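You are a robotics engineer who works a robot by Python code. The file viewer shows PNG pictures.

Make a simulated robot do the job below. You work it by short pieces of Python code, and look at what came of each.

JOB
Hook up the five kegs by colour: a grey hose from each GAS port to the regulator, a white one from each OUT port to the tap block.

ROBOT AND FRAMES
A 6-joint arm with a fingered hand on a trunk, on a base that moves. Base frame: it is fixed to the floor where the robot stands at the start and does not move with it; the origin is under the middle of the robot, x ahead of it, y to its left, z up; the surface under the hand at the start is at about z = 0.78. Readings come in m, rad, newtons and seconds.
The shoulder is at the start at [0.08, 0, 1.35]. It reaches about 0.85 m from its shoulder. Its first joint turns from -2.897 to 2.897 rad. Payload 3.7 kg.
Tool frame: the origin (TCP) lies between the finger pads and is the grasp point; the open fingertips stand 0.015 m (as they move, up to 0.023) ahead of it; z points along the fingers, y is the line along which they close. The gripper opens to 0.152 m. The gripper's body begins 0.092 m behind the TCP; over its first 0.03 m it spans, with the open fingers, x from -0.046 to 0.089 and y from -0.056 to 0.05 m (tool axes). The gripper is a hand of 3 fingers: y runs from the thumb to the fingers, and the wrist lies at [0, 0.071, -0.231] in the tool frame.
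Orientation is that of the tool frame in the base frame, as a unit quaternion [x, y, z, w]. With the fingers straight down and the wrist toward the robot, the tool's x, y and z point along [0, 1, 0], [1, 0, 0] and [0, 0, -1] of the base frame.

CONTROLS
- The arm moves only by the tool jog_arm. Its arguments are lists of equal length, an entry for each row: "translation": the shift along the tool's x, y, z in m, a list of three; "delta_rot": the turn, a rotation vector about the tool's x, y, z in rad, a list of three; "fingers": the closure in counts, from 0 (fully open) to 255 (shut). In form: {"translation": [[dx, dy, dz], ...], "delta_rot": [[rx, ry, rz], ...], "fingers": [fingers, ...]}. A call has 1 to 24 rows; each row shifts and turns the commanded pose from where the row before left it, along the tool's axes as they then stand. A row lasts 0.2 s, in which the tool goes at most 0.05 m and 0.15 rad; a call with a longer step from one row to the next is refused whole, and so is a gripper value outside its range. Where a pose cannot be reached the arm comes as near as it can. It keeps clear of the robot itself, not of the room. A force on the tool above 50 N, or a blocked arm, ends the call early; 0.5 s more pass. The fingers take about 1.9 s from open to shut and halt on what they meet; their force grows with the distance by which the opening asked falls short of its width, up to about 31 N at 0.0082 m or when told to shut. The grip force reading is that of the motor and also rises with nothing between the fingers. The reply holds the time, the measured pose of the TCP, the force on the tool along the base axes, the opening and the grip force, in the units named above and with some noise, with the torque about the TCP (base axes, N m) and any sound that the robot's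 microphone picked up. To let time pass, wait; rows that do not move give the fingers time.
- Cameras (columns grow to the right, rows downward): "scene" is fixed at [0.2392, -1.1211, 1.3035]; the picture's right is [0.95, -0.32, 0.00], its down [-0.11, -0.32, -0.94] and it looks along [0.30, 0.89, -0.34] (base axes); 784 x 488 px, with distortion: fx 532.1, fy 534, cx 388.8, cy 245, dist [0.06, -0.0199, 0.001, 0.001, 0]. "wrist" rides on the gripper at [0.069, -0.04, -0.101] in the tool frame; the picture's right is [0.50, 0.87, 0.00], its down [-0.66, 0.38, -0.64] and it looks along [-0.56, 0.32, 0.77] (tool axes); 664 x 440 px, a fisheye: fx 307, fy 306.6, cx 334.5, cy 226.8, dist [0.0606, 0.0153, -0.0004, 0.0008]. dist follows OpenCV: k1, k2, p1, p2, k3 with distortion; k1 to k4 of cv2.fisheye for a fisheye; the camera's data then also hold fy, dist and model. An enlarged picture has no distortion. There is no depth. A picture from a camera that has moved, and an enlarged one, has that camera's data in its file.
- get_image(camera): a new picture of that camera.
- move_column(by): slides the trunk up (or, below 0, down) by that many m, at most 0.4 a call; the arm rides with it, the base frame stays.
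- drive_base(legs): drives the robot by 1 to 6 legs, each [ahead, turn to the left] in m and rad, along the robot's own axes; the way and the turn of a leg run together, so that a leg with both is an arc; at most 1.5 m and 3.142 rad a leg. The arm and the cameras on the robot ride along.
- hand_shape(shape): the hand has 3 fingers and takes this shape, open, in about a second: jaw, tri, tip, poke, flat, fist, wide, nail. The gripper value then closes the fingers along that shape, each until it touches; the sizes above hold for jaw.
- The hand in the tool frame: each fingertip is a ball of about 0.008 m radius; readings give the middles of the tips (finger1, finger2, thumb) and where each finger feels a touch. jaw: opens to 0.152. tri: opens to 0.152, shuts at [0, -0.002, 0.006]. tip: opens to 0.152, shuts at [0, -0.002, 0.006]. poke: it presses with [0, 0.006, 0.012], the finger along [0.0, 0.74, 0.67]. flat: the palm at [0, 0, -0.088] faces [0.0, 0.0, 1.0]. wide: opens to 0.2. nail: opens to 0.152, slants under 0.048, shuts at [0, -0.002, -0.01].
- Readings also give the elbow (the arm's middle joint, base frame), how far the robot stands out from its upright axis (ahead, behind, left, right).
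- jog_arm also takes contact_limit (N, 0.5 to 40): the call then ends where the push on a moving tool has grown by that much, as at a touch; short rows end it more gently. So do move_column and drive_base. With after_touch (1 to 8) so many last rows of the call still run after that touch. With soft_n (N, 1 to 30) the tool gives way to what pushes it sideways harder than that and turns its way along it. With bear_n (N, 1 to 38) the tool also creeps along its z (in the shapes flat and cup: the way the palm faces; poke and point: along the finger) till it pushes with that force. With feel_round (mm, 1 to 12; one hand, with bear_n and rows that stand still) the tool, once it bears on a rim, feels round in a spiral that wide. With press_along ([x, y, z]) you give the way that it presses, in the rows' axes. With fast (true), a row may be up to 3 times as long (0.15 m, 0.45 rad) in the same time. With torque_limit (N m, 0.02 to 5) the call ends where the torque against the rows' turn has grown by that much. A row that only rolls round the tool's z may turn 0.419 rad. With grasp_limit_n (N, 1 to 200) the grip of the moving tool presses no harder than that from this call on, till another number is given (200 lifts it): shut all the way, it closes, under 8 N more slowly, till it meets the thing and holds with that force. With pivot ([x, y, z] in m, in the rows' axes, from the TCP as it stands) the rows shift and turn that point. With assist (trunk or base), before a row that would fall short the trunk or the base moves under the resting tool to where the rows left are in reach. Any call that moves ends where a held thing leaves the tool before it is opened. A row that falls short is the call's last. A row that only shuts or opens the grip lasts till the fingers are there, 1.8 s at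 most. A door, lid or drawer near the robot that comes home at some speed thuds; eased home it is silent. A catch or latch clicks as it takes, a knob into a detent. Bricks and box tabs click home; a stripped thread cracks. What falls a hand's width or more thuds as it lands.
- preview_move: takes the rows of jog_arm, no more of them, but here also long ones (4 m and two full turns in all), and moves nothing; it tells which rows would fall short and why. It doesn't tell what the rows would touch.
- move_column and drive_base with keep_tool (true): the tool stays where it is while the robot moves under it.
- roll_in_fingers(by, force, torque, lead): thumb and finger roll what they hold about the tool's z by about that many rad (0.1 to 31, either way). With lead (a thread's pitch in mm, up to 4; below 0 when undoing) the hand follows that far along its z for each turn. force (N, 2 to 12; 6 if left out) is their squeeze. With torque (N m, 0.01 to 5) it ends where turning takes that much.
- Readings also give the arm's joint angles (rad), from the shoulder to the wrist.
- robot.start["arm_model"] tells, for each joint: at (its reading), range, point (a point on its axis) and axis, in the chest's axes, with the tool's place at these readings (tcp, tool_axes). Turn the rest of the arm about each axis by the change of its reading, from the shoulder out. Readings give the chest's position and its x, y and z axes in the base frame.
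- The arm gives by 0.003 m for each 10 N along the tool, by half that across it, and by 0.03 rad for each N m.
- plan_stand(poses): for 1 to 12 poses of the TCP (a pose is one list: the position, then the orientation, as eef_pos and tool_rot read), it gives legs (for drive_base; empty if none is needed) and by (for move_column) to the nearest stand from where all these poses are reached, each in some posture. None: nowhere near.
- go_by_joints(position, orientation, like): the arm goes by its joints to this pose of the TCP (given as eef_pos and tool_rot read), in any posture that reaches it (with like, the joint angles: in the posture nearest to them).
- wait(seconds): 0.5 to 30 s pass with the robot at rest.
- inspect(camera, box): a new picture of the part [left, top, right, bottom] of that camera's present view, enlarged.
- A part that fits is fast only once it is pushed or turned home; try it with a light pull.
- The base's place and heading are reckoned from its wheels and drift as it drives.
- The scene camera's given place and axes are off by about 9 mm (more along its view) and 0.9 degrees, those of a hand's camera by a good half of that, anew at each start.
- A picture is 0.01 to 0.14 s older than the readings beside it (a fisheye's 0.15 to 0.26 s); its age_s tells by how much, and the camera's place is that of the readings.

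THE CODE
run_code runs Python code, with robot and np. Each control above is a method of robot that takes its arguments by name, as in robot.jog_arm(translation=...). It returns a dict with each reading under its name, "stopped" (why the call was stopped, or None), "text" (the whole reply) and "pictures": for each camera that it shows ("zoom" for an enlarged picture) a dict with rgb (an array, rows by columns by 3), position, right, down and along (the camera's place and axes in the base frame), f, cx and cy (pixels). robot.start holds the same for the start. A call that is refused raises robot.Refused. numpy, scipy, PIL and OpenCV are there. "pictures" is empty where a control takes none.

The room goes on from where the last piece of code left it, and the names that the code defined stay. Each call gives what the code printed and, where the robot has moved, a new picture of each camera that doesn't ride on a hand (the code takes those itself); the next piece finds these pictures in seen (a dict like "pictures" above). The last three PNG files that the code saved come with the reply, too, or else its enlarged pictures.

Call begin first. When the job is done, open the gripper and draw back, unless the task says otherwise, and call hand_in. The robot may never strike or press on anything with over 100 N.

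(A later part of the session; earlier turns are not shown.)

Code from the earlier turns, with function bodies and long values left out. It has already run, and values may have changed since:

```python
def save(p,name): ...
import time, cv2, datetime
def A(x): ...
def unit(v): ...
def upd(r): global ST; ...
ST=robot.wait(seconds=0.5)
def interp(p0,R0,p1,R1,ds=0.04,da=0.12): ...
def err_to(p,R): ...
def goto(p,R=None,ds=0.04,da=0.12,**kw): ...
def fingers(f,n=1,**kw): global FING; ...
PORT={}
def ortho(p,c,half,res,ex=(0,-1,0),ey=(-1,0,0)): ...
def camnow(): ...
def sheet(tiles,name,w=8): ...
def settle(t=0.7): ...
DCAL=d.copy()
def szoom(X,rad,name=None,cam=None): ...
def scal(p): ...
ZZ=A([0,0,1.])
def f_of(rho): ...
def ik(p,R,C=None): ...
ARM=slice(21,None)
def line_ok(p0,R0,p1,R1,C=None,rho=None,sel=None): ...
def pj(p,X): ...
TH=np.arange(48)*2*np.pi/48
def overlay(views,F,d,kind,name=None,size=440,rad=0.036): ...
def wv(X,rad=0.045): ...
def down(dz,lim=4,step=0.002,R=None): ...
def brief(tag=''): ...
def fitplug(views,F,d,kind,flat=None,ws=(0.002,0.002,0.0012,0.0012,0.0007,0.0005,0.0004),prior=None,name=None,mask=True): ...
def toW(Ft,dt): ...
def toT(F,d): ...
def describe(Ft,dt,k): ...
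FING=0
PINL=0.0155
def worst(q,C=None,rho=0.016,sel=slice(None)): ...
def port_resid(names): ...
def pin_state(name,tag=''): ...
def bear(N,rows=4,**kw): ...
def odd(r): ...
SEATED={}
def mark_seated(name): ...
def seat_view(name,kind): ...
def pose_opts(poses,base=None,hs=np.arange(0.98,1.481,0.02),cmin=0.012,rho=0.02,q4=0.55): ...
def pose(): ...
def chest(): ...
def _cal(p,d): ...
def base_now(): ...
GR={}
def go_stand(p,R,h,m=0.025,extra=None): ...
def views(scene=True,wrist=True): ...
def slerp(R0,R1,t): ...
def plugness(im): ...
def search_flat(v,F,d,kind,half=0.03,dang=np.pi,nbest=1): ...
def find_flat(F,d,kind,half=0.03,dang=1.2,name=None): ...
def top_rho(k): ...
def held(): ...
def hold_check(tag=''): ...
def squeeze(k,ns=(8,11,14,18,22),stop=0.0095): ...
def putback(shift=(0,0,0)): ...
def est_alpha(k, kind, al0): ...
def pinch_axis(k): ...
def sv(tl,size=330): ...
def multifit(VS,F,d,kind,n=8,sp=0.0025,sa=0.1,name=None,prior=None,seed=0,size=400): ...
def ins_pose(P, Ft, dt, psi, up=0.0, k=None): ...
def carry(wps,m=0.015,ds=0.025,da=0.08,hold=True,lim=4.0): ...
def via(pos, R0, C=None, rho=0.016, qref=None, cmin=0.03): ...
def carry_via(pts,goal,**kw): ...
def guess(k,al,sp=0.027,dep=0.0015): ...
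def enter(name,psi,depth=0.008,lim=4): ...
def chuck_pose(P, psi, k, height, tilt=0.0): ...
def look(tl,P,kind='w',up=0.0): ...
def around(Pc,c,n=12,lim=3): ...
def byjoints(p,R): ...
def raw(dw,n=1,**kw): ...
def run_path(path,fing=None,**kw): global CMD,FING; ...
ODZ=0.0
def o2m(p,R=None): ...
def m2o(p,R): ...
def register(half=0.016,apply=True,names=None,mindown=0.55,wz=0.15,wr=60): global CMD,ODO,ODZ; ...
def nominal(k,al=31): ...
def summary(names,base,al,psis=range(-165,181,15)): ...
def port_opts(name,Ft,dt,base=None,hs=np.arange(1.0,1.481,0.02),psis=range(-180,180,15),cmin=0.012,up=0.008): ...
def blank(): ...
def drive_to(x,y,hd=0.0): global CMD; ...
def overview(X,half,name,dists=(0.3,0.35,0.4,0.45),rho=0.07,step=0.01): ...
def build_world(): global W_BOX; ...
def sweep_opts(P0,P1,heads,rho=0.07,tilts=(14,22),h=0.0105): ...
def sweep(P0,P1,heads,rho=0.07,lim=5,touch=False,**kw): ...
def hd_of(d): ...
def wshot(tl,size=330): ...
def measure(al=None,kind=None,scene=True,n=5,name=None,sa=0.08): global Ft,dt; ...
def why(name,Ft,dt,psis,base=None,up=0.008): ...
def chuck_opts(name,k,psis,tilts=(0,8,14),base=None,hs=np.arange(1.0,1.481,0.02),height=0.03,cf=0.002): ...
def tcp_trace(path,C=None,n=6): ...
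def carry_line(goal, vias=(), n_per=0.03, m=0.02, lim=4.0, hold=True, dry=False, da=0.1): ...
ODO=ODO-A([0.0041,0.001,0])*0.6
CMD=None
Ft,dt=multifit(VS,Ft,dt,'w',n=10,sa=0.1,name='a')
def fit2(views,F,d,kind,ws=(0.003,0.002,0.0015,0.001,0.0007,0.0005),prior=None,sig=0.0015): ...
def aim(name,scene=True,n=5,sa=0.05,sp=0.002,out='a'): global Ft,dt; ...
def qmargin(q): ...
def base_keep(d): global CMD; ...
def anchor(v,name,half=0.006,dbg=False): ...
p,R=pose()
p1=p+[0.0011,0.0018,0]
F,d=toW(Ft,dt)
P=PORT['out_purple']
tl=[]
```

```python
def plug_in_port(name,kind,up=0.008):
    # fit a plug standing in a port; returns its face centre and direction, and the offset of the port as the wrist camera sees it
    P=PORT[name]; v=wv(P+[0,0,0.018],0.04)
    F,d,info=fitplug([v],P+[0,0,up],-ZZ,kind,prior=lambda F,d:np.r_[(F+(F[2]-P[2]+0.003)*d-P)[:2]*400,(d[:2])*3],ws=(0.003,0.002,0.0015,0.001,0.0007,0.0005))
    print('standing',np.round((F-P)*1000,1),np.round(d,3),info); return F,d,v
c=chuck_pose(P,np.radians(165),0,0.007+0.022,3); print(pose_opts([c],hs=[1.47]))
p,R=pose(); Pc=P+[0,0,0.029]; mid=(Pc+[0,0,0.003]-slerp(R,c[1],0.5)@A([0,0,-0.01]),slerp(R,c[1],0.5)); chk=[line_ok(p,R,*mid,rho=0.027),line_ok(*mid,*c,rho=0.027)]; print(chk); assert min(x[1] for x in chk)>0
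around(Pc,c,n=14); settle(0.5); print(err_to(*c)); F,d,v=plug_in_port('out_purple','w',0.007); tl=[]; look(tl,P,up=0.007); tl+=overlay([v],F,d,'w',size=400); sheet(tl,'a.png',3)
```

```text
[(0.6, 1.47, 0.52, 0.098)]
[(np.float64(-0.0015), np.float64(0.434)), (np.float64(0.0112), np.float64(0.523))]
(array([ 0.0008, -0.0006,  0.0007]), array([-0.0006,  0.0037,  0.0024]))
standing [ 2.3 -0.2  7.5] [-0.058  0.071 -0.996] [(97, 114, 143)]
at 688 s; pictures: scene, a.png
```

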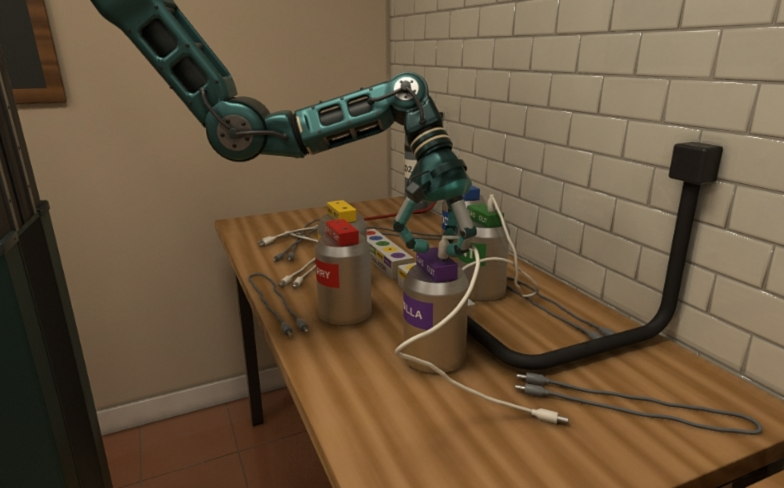

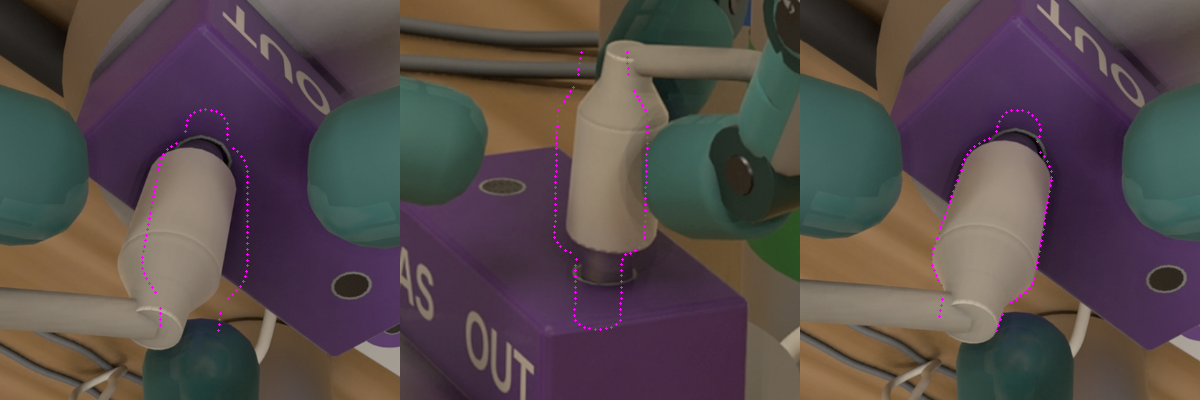

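```python
def ntouch(): return sum(x is not None for x in ST.get('touch',[]))
def chuck_close(F,d,R,s=0.021,N=14):
    ctr=F-s*d; run_path([(ctr-R@A([0,0,-0.010]),R)]); settle(0.4)
    fingers(255,1,grasp_limit_n=6); settle(0.3); brief('chuck'); fingers(255,2,grasp_limit_n=N); settle(0.3); brief('chuck')
    return ntouch()==3
ok=chuck_close(F,d,c[1]); print(ok)
if ok:
    Ft,dt=toT(F,d); p,R=pose(); run_path(interp(p,R,p+[0,0,0.014],R,0.002),contact_limit=8); brief('out'); goto(pose()[0]+[0,0,0.03]); VS=measure(n=4,name='a',sa=0.05); brief()
```

```text
Traceback (most recent call last):
  File "code108", line 7, in <module>
    ok=chuck_close(F,d,c[1]); print(ok)
  File "code108", line 4, in chuck_close
    ctr=F-s*d; run_path([(ctr-R@A([0,0,-0.010]),R)]); settle(0.4)
                                                      ~~~~~~^^^^^
  File "code10", line 6, in settle
    def settle(t=0.7): return upd(robot.wait(seconds=t))
                                  ~~~~~~~~~~^^^^^^^^^^^
Refused: 0.4 is not a number from 0.5 to 30
at 688 s; pictures: scene
```

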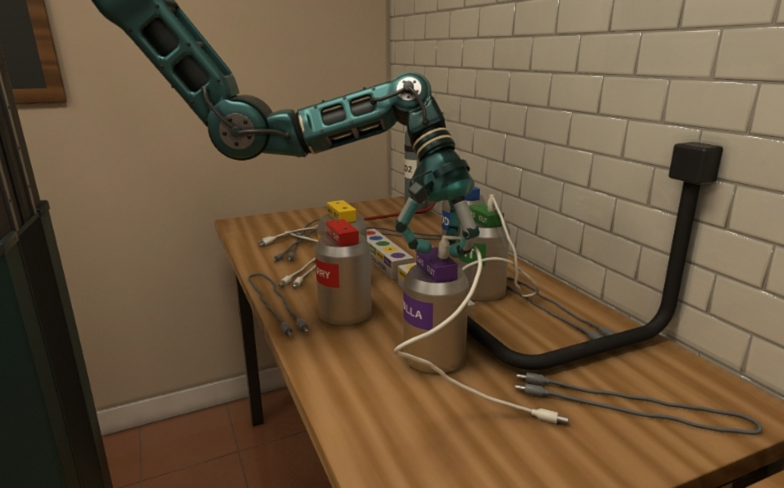

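```python
def settle(t=0.7): return upd(robot.wait(seconds=max(0.5,t)))
ok=chuck_close(F,d,c[1]); print(ok)
if ok:
    Ft,dt=toT(F,d); p,R=pose(); run_path(interp(p,R,p+[0,0,0.014],R,0.002),contact_limit=8); brief('out'); goto(pose()[0]+[0,0,0.03]); VS=measure(n=4,name='a',sa=0.05); brief()
```

```text
chuck F [-1.47, -1.5, -0.31] open 0.0079 grip 6.0 rho [15.1 17.1  8.1] tz [-10.5  -9.9  -9.9] h [223.2 223.8 223.5] touch [[6, 8, -3], [-9, 8, -7], [1, -2, -10]]
chuck F [-1.89, -0.52, 0.03] open 0.0072 grip 14.2 rho [15.1 17.1  7.1] tz [-10.5  -9.9  -9.6] h [223.3 223.9 223.3] touch [[6, 9, -3], [-7, 9, -5], [1, -1, -7]]
True
out F [-0.2, -0.7, -0.9] open 0.0062 grip 14.2 rho [15.6 17.1  6.6] tz [ -9.2  -9.9 -11.3] h [236.3 238.3 239.3] touch [[7, 8, -3], [-9, 9, -5], [0, 0, -6]]
  fit 91 tip [ 2.3 -0.3 23.1] [ 0.1073 -0.0245  0.9939] [(31, 42, 152), (63, 85, 187)] [[-0.9, 0.9]]
  fit 90 tip [ 2.1  0.1 23.3] [0.0474 0.059  0.9971] [(27, 34, 140), (65, 88, 181)] [[-0.9, 0.5]]
alpha 4.6 side -4.3  sp 18.8  axis offset from pinch (u,v,z) mm [ 4.8 -3.7 -0.7]
 F [0.25, -0.19, -0.31] open 0.0062 grip 14.5 rho [15.6 17.7  6.6] tz [ -9.2  -9.4 -11.3] h [266.  267.4 268.9] touch [[8, 7, -3], [-8, 9, -4], [1, -1, -6]]
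at 697 s; pictures: scene, a.png
```

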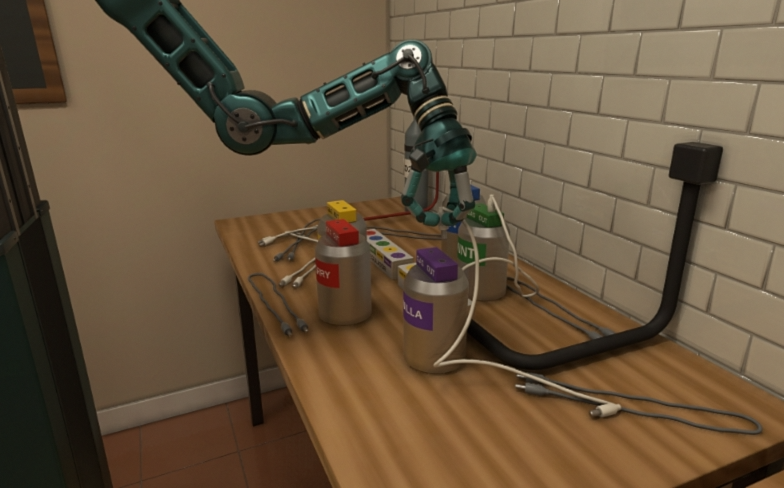

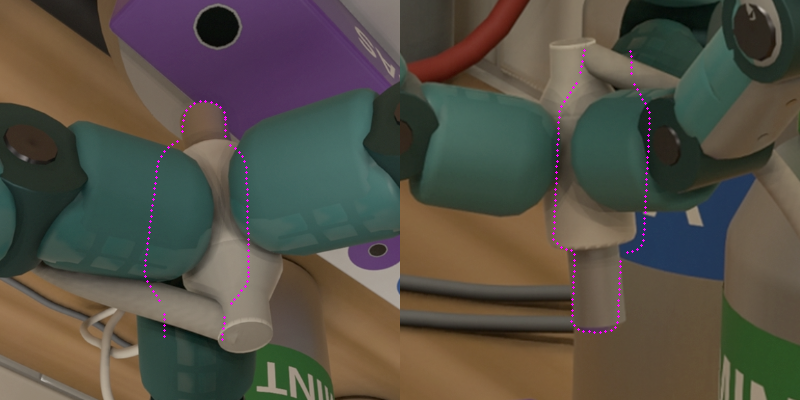

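```python
port_resid(['out_purple','gas_purple','tap_purple','tap_red','gas_green'])
Ft,dt=A([-0.0005,0.004,0.008]),unit([0,-0.2,1]); VS=measure(n=6,name='a',sa=0.08)
r=robot.inspect(camera='scene',box=[400,240,700,440]); save(r['pictures']['zoom'],'b.png')
```

```text
{'out_purple': [2.4, 0.5], 'tap_purple': [1.9, -0.1]}
  fit 127 tip [ 2.  -0.4 23.3] [ 0.018  -0.1418  0.9897] [(53, 64, 150), (74, 118, 190)] [[-0.1, 0.1]]
  fit 127 tip [ 1.9 -0.4 23.3] [ 0.0188 -0.1441  0.9894] [(53, 63, 150), (74, 116, 190)] [[-0.1, 0.1]]
alpha -3.2 side -7.6  sp 18.2  axis offset from pinch (u,v,z) mm [ 9.1 -1.8  0.3]
at 700 s; pictures: scene, a.png, b.png
```

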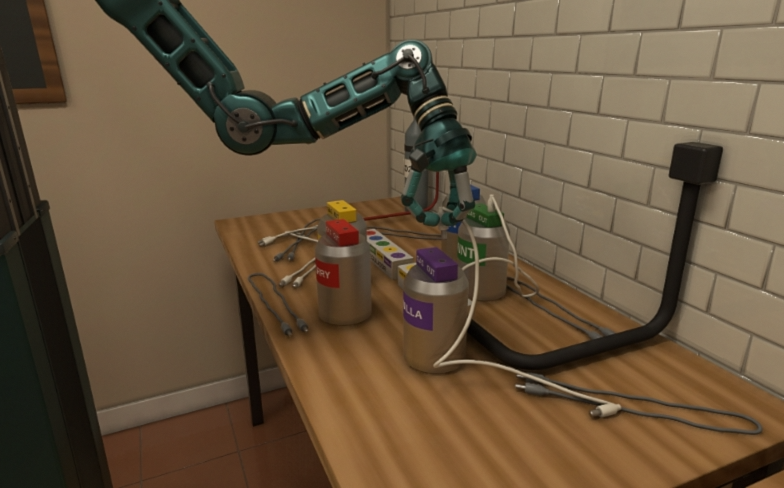

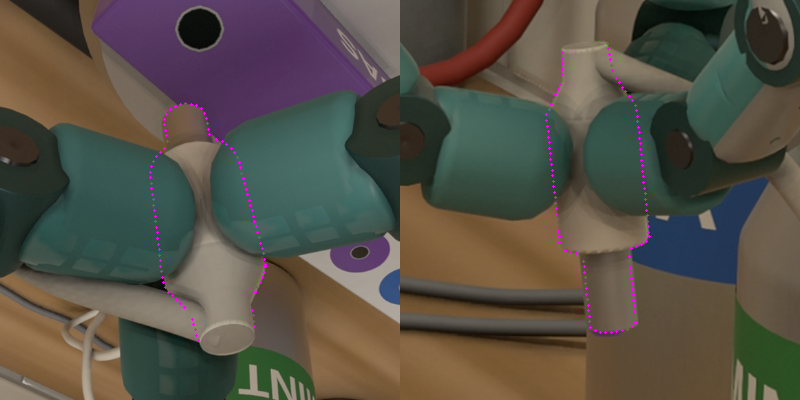

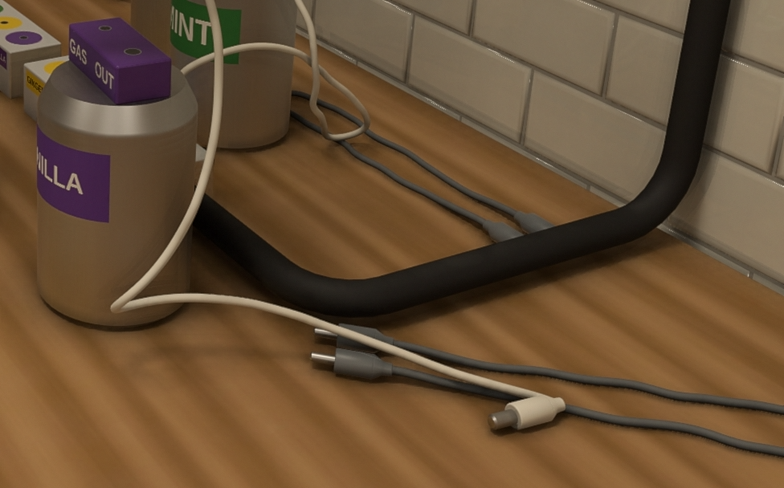

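```python
fingers(255,1,grasp_limit_n=10); base_keep(0.15); settle(1.0); brief()
for ps in (150,165,180,195):
    t=ins_pose(PORT['tap_purple'],Ft,dt,np.radians(ps)); q=ik(*t); print(ps,np.round(q,2),round(qmargin(q),2),worst(q,sel=slice(0,21)),worst(q,sel=ARM))
PSI=np.radians(180); g=ins_pose(PORT['tap_purple'],Ft,dt,PSI)
carry_line((g[0]+[0,0,0.05],g[1]),[(0.53,-0.39,1.05),(0.50,-0.32,1.05),(0.56,-0.25,1.04),g[0]+[0,0,0.17]],lim=None,n_per=0.02); brief()
register(half=0.01,mindown=0.5); aim('tap_purple',scene=False,n=4); save(camnow(),'b.png')
```

```text
base None {} [ 0.1887 -0.1964 -0.0166]
 F [-0.15, -0.25, -0.49] open 0.0061 grip 6.7 rho [15.6 17.7  6.7] tz [ -9.2  -9.4 -10.1] h [265.8 267.2 267.6] touch [[7, 8, -3], [-8, 8, -6], [0, -1, -8]]
150 [-0.17  0.33  1.06 -0.55 -1.49 -1.33] 0.46 (14, 4, 0.0072) (22, 13, 0.0298)
165 [-0.17  0.3   1.11 -0.56 -1.37 -1.56] 0.58 (14, 4, 0.0072) (22, 13, 0.0285)
180 [-0.17  0.27  1.16 -0.54 -1.24 -1.8 ] 0.54 (14, 4, 0.0072) (22, 13, 0.0294)
195 [-0.15  0.24  1.2  -0.48 -1.12 -2.07] 0.51 (14, 4, 0.0071) (24, 13, 0.0321)
Traceback (most recent call last):
  File "code111", line 6, in <module>
    carry_line((g[0]+[0,0,0.05],g[1]),[(0.53,-0.39,1.05),(0.50,-0.32,1.05),(0.56,-0.25,1.04),g[0]+[0,0,0.17]],lim=None,n_per=0.02); brief()
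    ~~~~~~~~~~^^^^^^^^^^^^^^^^^^^^^^^^^^^^^^^^^^^^^^^^^^^^^^^^^^^^^^^^^^^^^^^^^^^^^^^^^^^^^^^^^^^^^^^^^^^^^^^^^^^^^^^^^^^^^^^^^^^^
  File "code97", line 21, in carry_line
    assert best is not None,'no blend'
           ^^^^^^^^^^^^^^^^
AssertionError: no blend
at 705 s; pictures: scene
```

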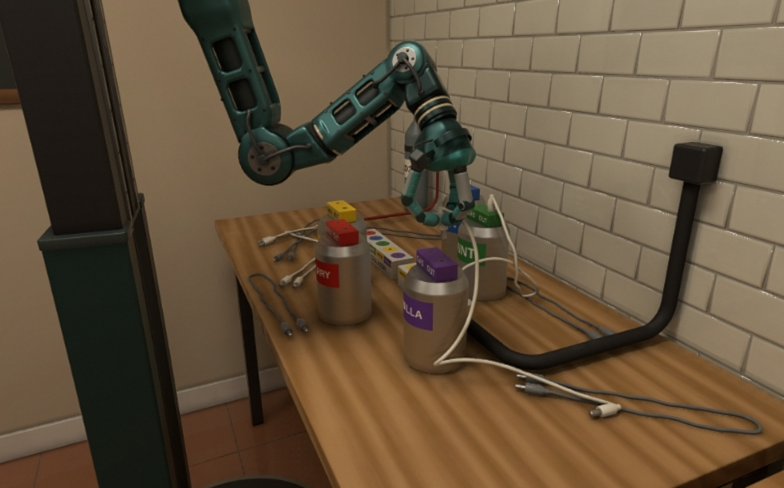

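```python
carry_via([(0.53,-0.40,1.045),(0.485,-0.34,1.03),(0.50,-0.28,1.03),(0.58,-0.24,1.03)],(g[0]+[0,0,0.16],g[1]),lim=None,ds=0.02); brief()
carry([(g[0]+[0,0,0.05],g[1])],lim=None,ds=0.02); brief()
register(half=0.01,mindown=0.5); aim('tap_purple',scene=False,n=4); save(camnow(),'b.png')
```

```text
F [0.2, 0.5, -0.2] open 0.0056 grip 7.3 rho [15.6 17.7  6.6] tz [-9.2 -9.4 -9.4] h [227.6 228.4 225.9] touch [[7, 8, -4], [-8, 9, -6], [1, -1, -7]]
 F [-0.9, -0.5, 0.2] open 0.0056 grip 7.0 rho [15.6 17.7  6.6] tz [-9.2 -9.4 -9.4] h [117.9 118.7 116.2] touch [[6, 8, -3], [-10, 10, -7], [2, -2, -7]]
register 2 ['tap_purple', 'tap_red'] shift mm [-0.8  1.1  4.7] rot -0.0001 resid max 0.21
  anchors [[0.66, 2.91, 0.72]]
  fit 53 tip [ 660.1 -174.8  867.4] [-0.0253 -0.125  -0.9918] [(53, 67, 161)] []
  fit 52 tip [ 660.2 -174.9  867.4] [-0.0231 -0.1253 -0.9919] [(52, 70, 162)] []
alpha -1.7 side -14.6  sp 20.2  axis offset from pinch (u,v,z) mm [ 8.1 -0.2  0.2]
aim tip xy [-2.1 -2.9] depth -36.7 tilt 7.3 F [-0.23, -0.23, 0.48] grip 7.1 0.0056 []
at 714 s; pictures: scene, a.png, b.png
```

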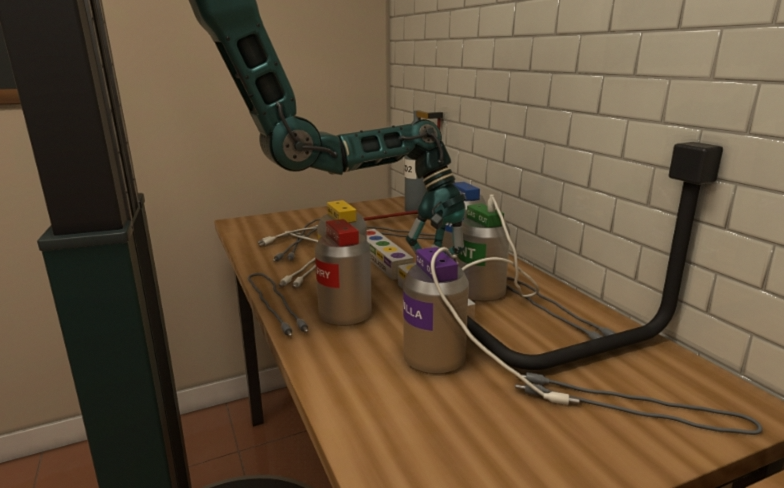

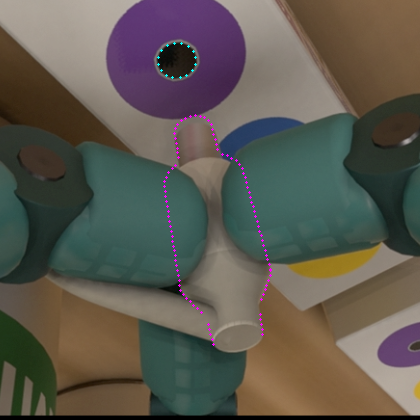

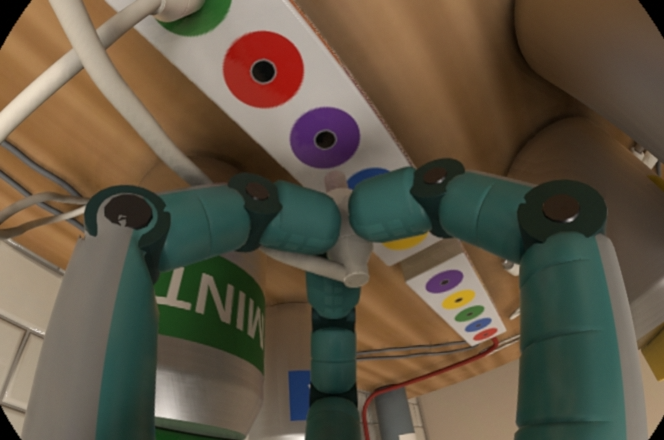

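```python
_reg=register
def register(*a,**k):
    settle(0.8); k.setdefault('wz',0.6); return _reg(*a,**k)
ODZ-=0.0047; register(half=0.01,mindown=0.5)
dt=unit([0.018,-0.142,0.99]); Ft=A([2.0,-0.4,23.3])/1000-PINL*dt
def aim(name,scene=True,n=5,sa=0.05,sp=0.002,out='a',trust=0.0):
    global Ft,dt
    settle(0.6); F,d=toW(Ft,dt); P=PORT[name]; mid=(F+P)/2+[0,0,0.008]; rad=0.035+0.5*np.linalg.norm(F-P); vs=[wv(mid,rad)]+([scal(szoom(mid,rad))] if scene else [])
    an=[anchor(v,name) for v in vs]; print('  anchors',[None if a is None else a['_anch'].tolist() for a in an]); vs=[v if a is None else a for v,a in zip(vs,an)]
    F0,d0=F.copy(),d.copy(); ax=unit(F0-vs[0]['position'])
    pr=None if not trust else (lambda F,d:np.r_[((F-F0)@ax)*600*trust,(d-d0)*12*trust])
    F,d=multifit(vs,F,d,GR['kind'],n=n,sa=sa,sp=sp,prior=pr); Ft,dt=toT(F,d); describe(Ft,dt,GR['k']); pin_state(name,'aim')
    tl=[]
    for v in vs:
        t=overlay([v],F,d,GR['kind'],size=420,rad=0.042)[0]; sc=v['f']/np.linalg.norm(F-v['position']); c=pj(v,(F-0.008*d)[None])[0]; k=420/(2*0.042*sc)
        for u in (pj(v,P+(0.0044 if name[:3] in('gas','reg') else 0.0057)*np.c_[np.cos(TH[::3]),np.sin(TH[::3]),0*TH[::3]])-c)*k+210: cv2.circle(t,(int(round(u[0])),int(round(u[1]))),1,(0,255,255),-1)
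        tl.append(t)
    sheet(tl,out+'.png',len(tl))
g=ins_pose(PORT['tap_purple'],Ft,dt,PSI); carry([(g[0]+[0,0,PINL+0.008],g[1])],lim=None,m=0.003); aim('tap_purple',scene=False,n=3,sa=0.02,sp=0.001,trust=1)
```

```text
register 2 ['tap_purple', 'tap_red'] shift mm [-0.1 -0.6 -0. ] rot -0.0004 resid max 0.03
  anchors [[0.13, 0.78, 0.56]]
  fit 48 tip [ 663.  -171.4  838.9] [ 0.0082 -0.0247 -0.9997] [(48, 66, 154)] []
  fit 46 tip [ 662.9 -171.4  838.9] [ 0.0067 -0.0244 -0.9997] [(46, 63, 152)] []
alpha -3.5 side -9.0  sp 18.6  axis offset from pinch (u,v,z) mm [10.3 -2.7  0.2]
aim tip xy [0.8 0.5] depth -8.2 tilt 1.5 F [0.33, -0.24, 0.37] grip 7.2 0.0059 []
at 717 s; pictures: scene, a.png
```

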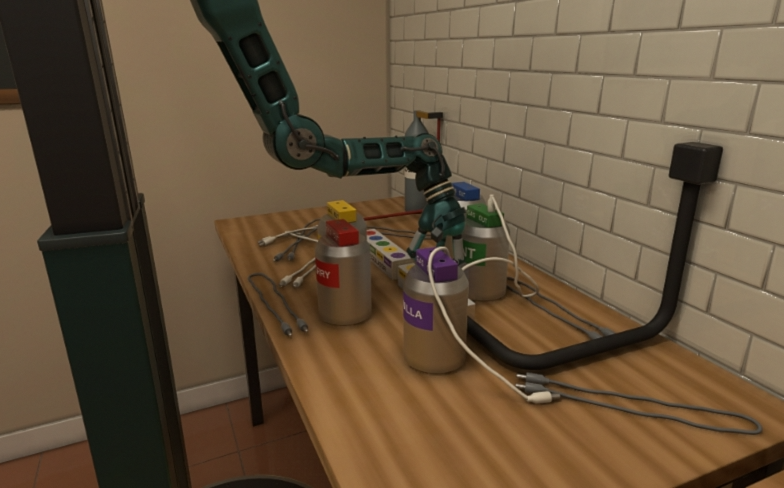

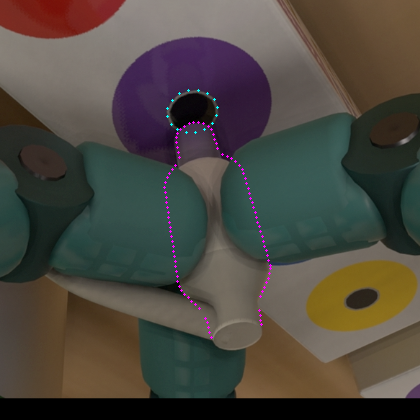

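```python
def press_home(name,Ns=(6,12,20),grip=31):
    snapd=False; fingers(255,2,grasp_limit_n=grip)
    for N in Ns:
        r=bear(N,6 if N<15 else 8); pin_state(name,'%dN'%N); o=odd(r); snapd|='snap' in str(o.get('heard','')); 
        if o or r['stopped']: print('   ',o,r['stopped'])
        if snapd: break
    brief('pressed'); r=bear(1.5,4); pin_state(name,'eased'); snapd|='snap' in str(odd(r).get('heard',''))
    return snapd
def bear(N,rows=4,**kw):
    global CMD
    p,R=pose(); CMD=None; return upd(robot.jog_arm(translation=[[0,0,0]]*rows,delta_rot=[[0,0,0]]*rows,fingers=[FING]*rows,bear_n=N,press_along=[float(x) for x in R.T@A([0,0,-1.])],**kw))
dep=enter('tap_purple',PSI,0.008,4)
if dep>0.0028: print('snap:',press_home('tap_purple'))
P=PORT['tap_purple']; overlay([wv(P+[0,0,0.02],0.04)],P,-ZZ,'w','a')
```

```text
above tip xy [0.3 1.2] depth -4.7 tilt 0.2 F [-0.81, -1.0, 0.54] grip 6.8 0.0059 []
STOP: stopped in row 9: the force on the tool changed by as much as was asked; the commanded pos
in tip xy [0.7 0.9] depth -0.4 tilt 0.4 F [-0.28, -0.53, 0.48] grip 6.9 0.0062 []
 F [-0.28, -0.53, 0.48] open 0.0062 grip 6.9 rho [15.6 17.7  7.3] tz [ -9.2  -9.4 -10.8] h [85.7 86.6 84.9] touch [[6, 8, -3], [-9, 9, -6], [1, -1, -7]]
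at 722 s; pictures: scene, a.png
```

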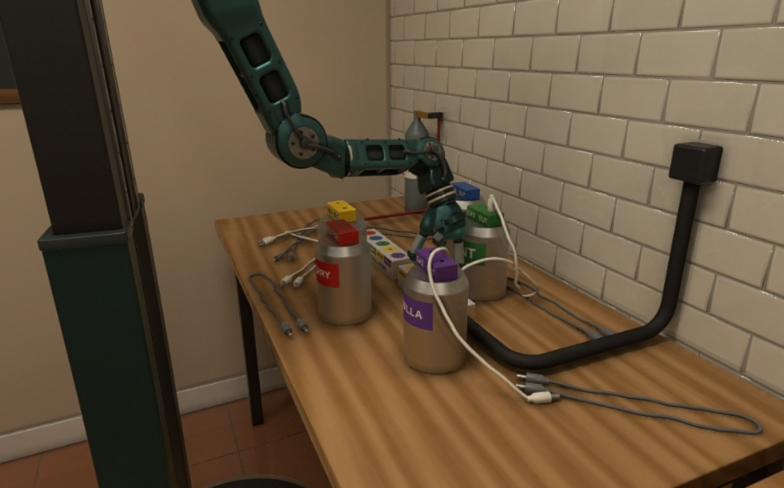

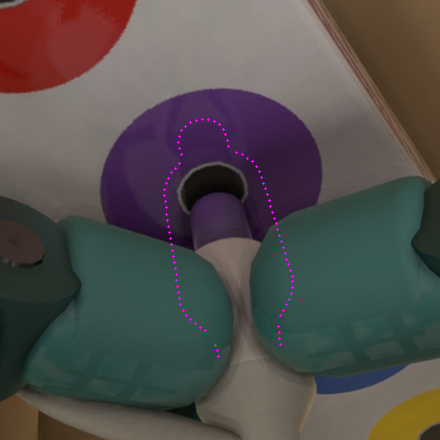

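```python
import inspect
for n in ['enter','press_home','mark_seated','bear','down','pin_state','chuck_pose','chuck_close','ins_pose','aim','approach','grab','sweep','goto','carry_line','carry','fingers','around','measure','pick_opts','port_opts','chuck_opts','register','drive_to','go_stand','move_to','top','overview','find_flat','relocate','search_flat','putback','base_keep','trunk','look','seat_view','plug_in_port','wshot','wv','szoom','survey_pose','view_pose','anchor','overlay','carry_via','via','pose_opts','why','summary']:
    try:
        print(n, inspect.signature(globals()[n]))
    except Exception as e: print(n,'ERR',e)
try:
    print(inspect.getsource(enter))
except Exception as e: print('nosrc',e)
print(pose(), FING, PSI, Ft, dt, GR)
print(ODO, ODZ, DCAL, SEATED)
blank()
```

```text
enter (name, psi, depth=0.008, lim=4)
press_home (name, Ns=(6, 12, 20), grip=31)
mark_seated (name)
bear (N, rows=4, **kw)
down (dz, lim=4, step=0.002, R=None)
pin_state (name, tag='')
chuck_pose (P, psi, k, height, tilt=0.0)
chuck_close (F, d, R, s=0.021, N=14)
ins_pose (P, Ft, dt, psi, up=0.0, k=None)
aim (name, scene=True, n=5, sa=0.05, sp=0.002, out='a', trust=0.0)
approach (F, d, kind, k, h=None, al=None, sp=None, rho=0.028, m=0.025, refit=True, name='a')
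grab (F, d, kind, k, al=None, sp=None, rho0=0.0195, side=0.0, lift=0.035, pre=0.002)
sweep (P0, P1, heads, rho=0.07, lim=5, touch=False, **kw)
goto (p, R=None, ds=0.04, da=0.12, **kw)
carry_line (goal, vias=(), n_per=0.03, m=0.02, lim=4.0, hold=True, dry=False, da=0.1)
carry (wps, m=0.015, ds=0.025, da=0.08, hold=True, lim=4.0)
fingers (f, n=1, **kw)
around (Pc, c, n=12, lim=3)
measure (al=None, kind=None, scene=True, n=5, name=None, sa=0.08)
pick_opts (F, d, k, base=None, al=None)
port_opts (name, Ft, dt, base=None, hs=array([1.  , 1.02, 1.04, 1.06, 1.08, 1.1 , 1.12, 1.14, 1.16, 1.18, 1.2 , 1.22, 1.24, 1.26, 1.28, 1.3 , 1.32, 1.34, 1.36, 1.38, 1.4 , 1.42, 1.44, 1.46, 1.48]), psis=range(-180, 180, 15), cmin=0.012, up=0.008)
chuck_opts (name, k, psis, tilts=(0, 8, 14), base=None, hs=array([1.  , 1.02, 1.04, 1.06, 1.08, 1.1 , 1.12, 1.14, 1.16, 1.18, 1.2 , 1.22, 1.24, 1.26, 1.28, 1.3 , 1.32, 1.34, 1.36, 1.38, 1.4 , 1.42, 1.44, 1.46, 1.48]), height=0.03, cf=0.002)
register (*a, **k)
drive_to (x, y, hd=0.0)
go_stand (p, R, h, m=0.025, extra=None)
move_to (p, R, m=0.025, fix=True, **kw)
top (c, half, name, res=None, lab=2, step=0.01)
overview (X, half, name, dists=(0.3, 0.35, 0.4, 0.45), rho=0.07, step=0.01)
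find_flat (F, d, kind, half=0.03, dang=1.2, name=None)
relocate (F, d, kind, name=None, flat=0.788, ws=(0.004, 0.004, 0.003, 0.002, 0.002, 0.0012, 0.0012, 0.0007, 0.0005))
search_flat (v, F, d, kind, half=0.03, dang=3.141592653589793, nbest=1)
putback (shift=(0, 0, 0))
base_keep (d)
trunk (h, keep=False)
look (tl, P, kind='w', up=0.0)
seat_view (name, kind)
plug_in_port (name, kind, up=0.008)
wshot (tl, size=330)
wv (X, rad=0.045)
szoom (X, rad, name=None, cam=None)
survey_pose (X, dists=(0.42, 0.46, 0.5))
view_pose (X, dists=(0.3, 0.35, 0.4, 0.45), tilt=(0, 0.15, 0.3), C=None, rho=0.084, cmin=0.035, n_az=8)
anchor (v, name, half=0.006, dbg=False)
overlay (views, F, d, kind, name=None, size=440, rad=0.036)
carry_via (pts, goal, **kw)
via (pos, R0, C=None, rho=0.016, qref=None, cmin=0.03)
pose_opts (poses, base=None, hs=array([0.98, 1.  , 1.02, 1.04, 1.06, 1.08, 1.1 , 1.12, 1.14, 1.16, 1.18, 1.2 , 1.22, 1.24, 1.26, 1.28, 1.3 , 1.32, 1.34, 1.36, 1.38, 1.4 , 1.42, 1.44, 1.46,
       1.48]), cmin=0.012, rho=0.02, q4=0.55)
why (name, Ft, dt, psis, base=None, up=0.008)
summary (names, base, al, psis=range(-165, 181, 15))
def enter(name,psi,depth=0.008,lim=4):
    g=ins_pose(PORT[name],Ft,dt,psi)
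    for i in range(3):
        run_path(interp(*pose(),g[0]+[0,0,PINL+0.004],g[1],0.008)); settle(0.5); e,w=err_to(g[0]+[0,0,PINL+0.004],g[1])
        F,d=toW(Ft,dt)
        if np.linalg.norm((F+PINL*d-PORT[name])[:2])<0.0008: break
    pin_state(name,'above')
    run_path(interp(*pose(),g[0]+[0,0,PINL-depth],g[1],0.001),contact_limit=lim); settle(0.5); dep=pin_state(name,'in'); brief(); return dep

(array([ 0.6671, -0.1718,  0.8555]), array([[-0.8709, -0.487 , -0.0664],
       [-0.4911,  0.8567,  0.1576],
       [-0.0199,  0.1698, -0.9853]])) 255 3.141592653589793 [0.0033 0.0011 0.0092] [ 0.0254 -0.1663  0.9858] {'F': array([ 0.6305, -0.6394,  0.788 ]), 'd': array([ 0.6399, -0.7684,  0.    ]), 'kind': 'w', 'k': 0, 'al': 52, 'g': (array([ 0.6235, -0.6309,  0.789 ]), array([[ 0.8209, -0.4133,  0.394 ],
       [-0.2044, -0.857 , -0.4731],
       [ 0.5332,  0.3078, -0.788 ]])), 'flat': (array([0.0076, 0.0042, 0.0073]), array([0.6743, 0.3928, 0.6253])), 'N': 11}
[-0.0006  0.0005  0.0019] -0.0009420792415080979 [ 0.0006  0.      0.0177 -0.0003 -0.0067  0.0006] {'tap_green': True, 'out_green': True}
at 722 s; pictures: a.png
```

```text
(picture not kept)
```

```python
blank()
```

```text
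at 722 s; pictures: a.png
```

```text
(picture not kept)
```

```python
blank()
```

```text
at 722 s; pictures: a.png
```

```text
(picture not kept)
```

```python
blank()
```

```text
at 722 s; pictures: a.png
```

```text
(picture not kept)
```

```python
blank()
```

```text
at 722 s; pictures: a.png
```

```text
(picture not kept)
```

```python
tl=[]
p,R=pose(); run_path(interp(p,R,p+[0,0,0.004],R,0.002)); settle(0.5)
run_path([(p+[-0.0007,-0.0017,0.003],R)]); settle(0.6); pin_state('tap_purple','shifted')
tl.append(cv2.resize(wv(PORT['tap_purple']+[0,0,0.006],0.02)['rgb'],(500,400)))
r=down(0.011,4,0.001); settle(0.5); pin_state('tap_purple','in'); brief()
tl.append(cv2.resize(wv(PORT['tap_purple']+[0,0,0.006],0.02)['rgb'],(500,400)))
sheet(tl,'a.png',2)
```

```text
shifted tip xy [ 0. -1.] depth -2.2 tilt 0.3 F [-0.59, -0.04, 0.08] grip 7.2 0.0062 []
STOP: stopped in row 7: the force on the tool changed by as much as was asked; the commanded pos
in tip xy [-0.8 -1.3] depth 0.4 tilt 0.3 F [-1.19, -1.83, 1.66] grip 9.9 0.0056 []
 F [-1.19, -1.83, 1.66] open 0.0056 grip 9.9 rho [15.6 17.7  5.9] tz [ -9.2  -9.4 -11.5] h [84.8 85.8 85. ] touch [[6, 8, -2], [-9, 9, -7], [1, 0, -6]]
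at 727 s; pictures: scene, a.png
```

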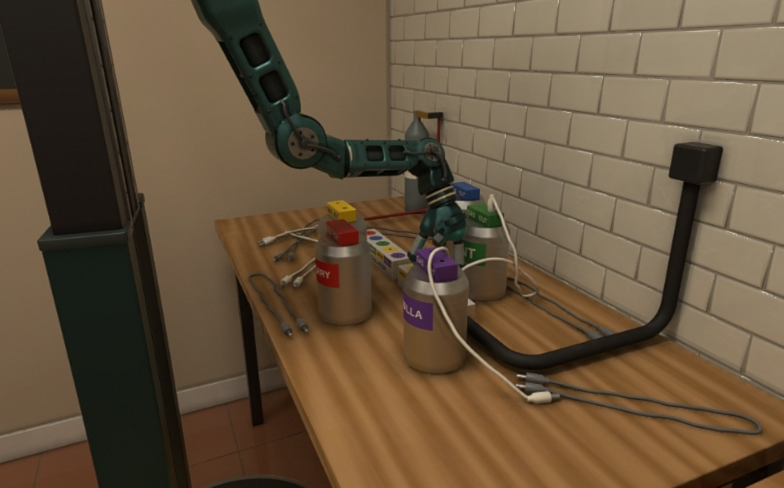

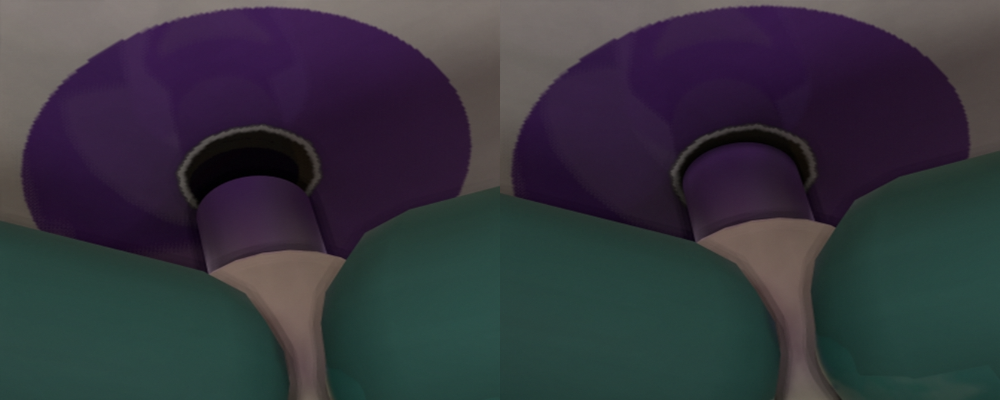

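```python
tl=[]
p,R=pose(); run_path([(p+[-0.0004,-0.0008,0.0],R)]); settle(0.5); pin_state('tap_purple','shifted')
r=bear(4,6); pin_state('tap_purple','4N'); brief(); print(odd(r))
tl.append(cv2.resize(wv(PORT['tap_purple']+[0,0,0.006],0.02)['rgb'],(500,400)))
sheet(tl,'a.png',1)
```

```text
shifted tip xy [-0.8 -1.3] depth 0.4 tilt 0.3 F [-1.34, -1.86, 0.87] grip 10.7 0.0057 []
4N tip xy [-1.  -1.7] depth 1.5 tilt 0.3 F [-1.22, -1.41, 3.34] grip 10.5 0.0055 []
 F [-1.22, -1.41, 3.34] open 0.0055 grip 10.5 rho [15.6 17.   5.9] tz [ -9.2  -9.5 -11.5] h [83.7 84.6 83.9] touch [[6, 8, -2], [-8, 9, -7], [1, -1, -6]]
{}
at 729 s; pictures: scene, a.png
```

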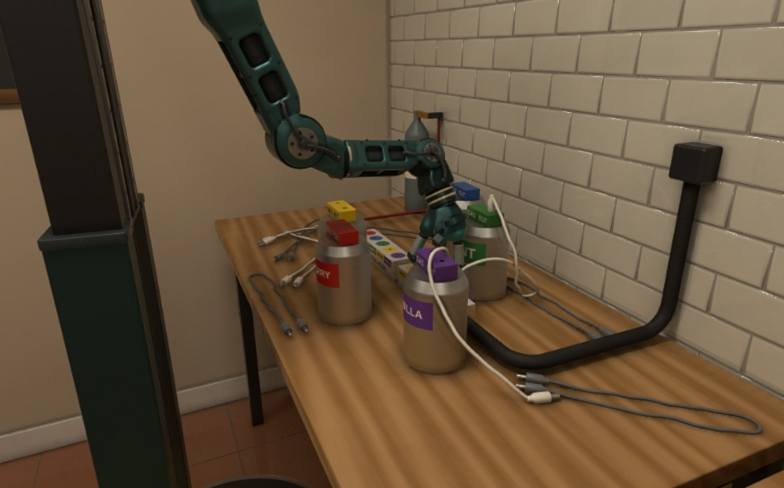

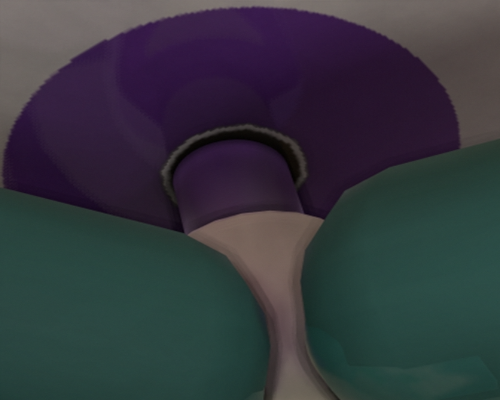

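```python
tl=[]
p,R=pose(); run_path([(p+[-0.0004,-0.0009,-0.001],R)]); settle(0.5); pin_state('tap_purple','shifted')
r=bear(5,8); pin_state('tap_purple','5N'); brief(); print(odd(r))
tl.append(cv2.resize(wv(PORT['tap_purple']+[0,0,0.006],0.02)['rgb'],(500,400)))
sheet(tl,'a.png',1)
```

```text
shifted tip xy [-1.1 -1.9] depth 1.6 tilt 0.3 F [-1.88, -0.71, 4.36] grip 10.5 0.0055 []
5N tip xy [-1.3 -1.3] depth 5.2 tilt 0.3 F [-1.31, -0.85, 3.31] grip 9.1 0.0059 []
 F [-1.31, -0.85, 3.31] open 0.0059 grip 9.1 rho [15.6 17.   5.9] tz [ -9.2 -10.1 -11.5] h [80.  81.5 80.2] touch [[6, 10, -2], [-9, 9, -7], [1, -2, -6]]
{}
at 732 s; pictures: scene, a.png
```

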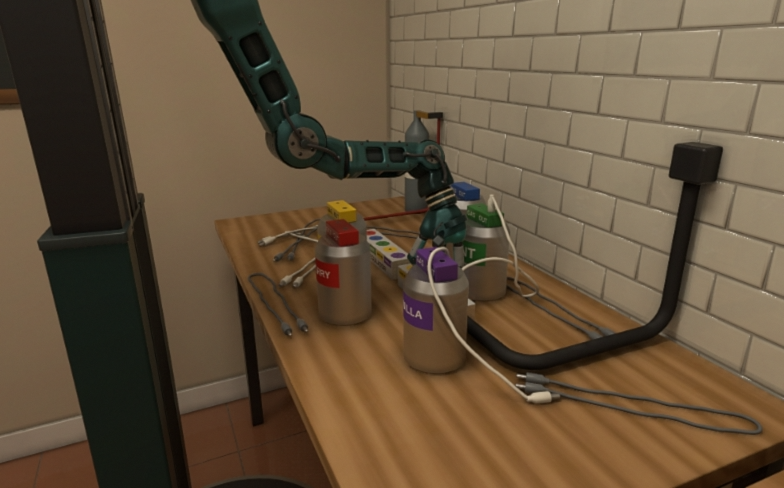

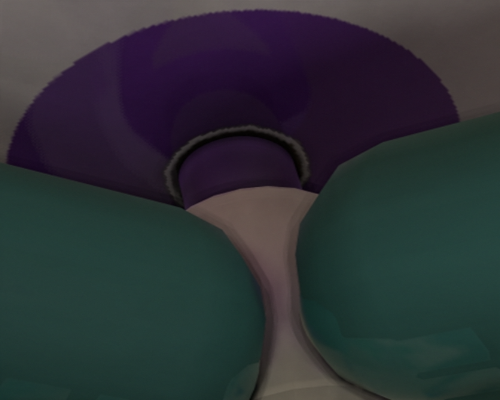

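```python
ok=press_home('tap_purple'); print(ok)
tl=[cv2.resize(wv(PORT['tap_purple']+[0,0,0.006],0.02)['rgb'],(500,400))]
sheet(tl,'a.png',1)
```

```text
6N tip xy [-1.4 -3.3] depth 7.9 tilt 0.4 F [-1.51, -0.55, 3.73] grip 31.2 0.0055 []
12N tip xy [-1.1 -1.6] depth 11.3 tilt 0.2 F [-2.27, -0.48, 8.02] grip 31.4 0.0056 []
20N tip xy [-1.3 -1.8] depth 16.4 tilt 0.4 F [-5.08, -1.01, 16.46] grip 30.7 0.0063 ['heard: snap']
    {'heard': 'snap'} None
pressed F [-5.08, -1.01, 16.46] open 0.0063 grip 30.7 rho [15.  17.2  5.9] tz [ -8.7 -10.  -11.5] h [68.1 70.4 69. ] touch [[7, 8, -2], [-8, 9, -4], [1, -1, -5]]
eased tip xy [ 0.4 -3.8] depth 15.3 tilt 0.4 F [-2.48, -1.81, 5.63] grip 31.4 0.0053 []
True
at 739 s; pictures: scene, a.png
```

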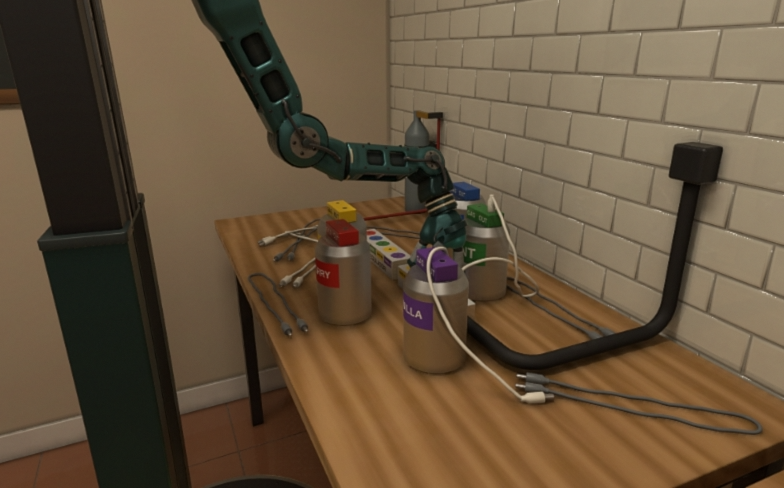

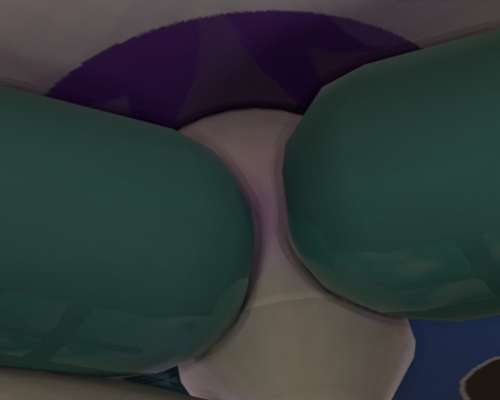

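```python
fingers(f_of(0.027),2,grasp_limit_n=5); settle(0.5); brief('open')
p,R=pose(); r=run_path(interp(p,R,p+[0,0,0.06],R,0.005),contact_limit=4); brief('up')
tl=[seat_view('tap_purple','w')]
p,R=pose(); print(line_ok(p,R,p+[0,0,0.14],R,rho=0.027)); r=run_path(interp(p,R,p+[0,0,0.14],R,0.02),contact_limit=4); brief('up')
mark_seated('tap_purple'); settle(0.5)
save(camnow(),'b.png'); szoom(A([0.66,-0.45,0.86]),0.15,'c'); sheet(tl,'a.png',1)
```

```text
open F [-7.02, 6.58, 4.77] open 0.0382 grip 0.1 rho [27.8 26.9 27.1] tz [ -9.8 -10.8  -8.6] h [70.7 72.9 63.5] touch []
up F [0.3, -0.2, -0.2] open 0.0393 grip 0.1 rho [27.8 26.9 27.5] tz [ -9.8 -10.8 -10.6] h [128.9 130.9 123.2] touch []
(np.float64(0.0291), np.float64(0.056))
up F [0.3, 0.0, -0.4] open 0.0393 grip 0.1 rho [27.8 26.9 27.5] tz [ -9.8 -10.8 -10.6] h [269.  271.1 263.4] touch []
at 750 s; pictures: scene, b.png, c.png, a.png
```

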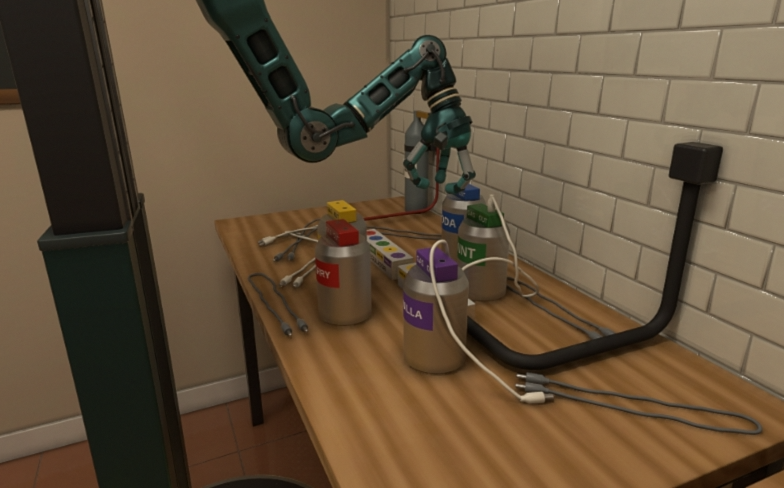

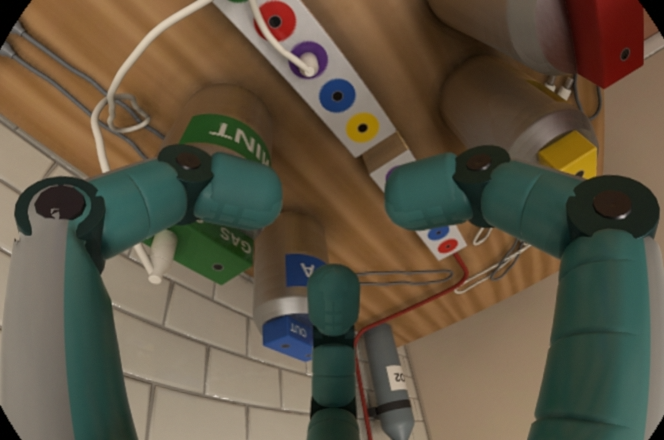

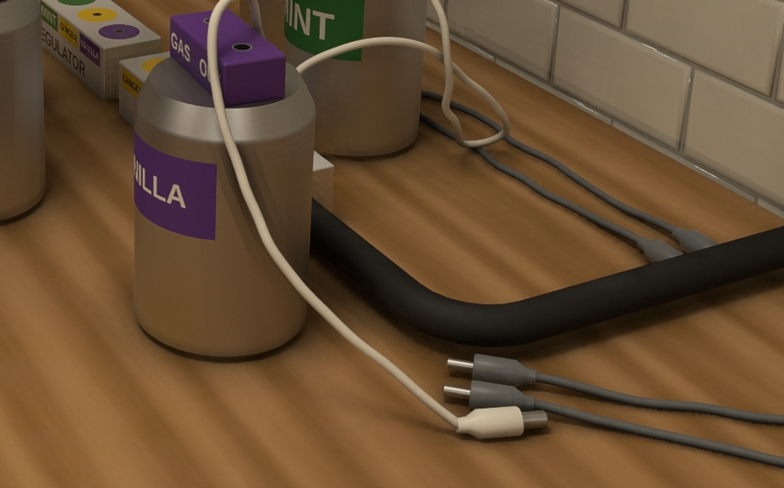

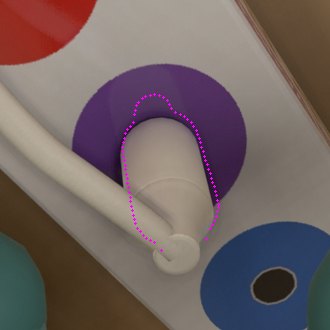

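```python
b=overview([0.66,-0.51],0.12,'a'); save(camnow(),'b.png'); print(base_now(), chest()[0])
print(port_resid(['gas_purple','out_purple']))
```

```text
[ 0.1877 -0.1956 -0.0171] [ 0.1883 -0.1985  1.4699]
{}
{}
at 756 s; pictures: scene, a.png, b.png
```

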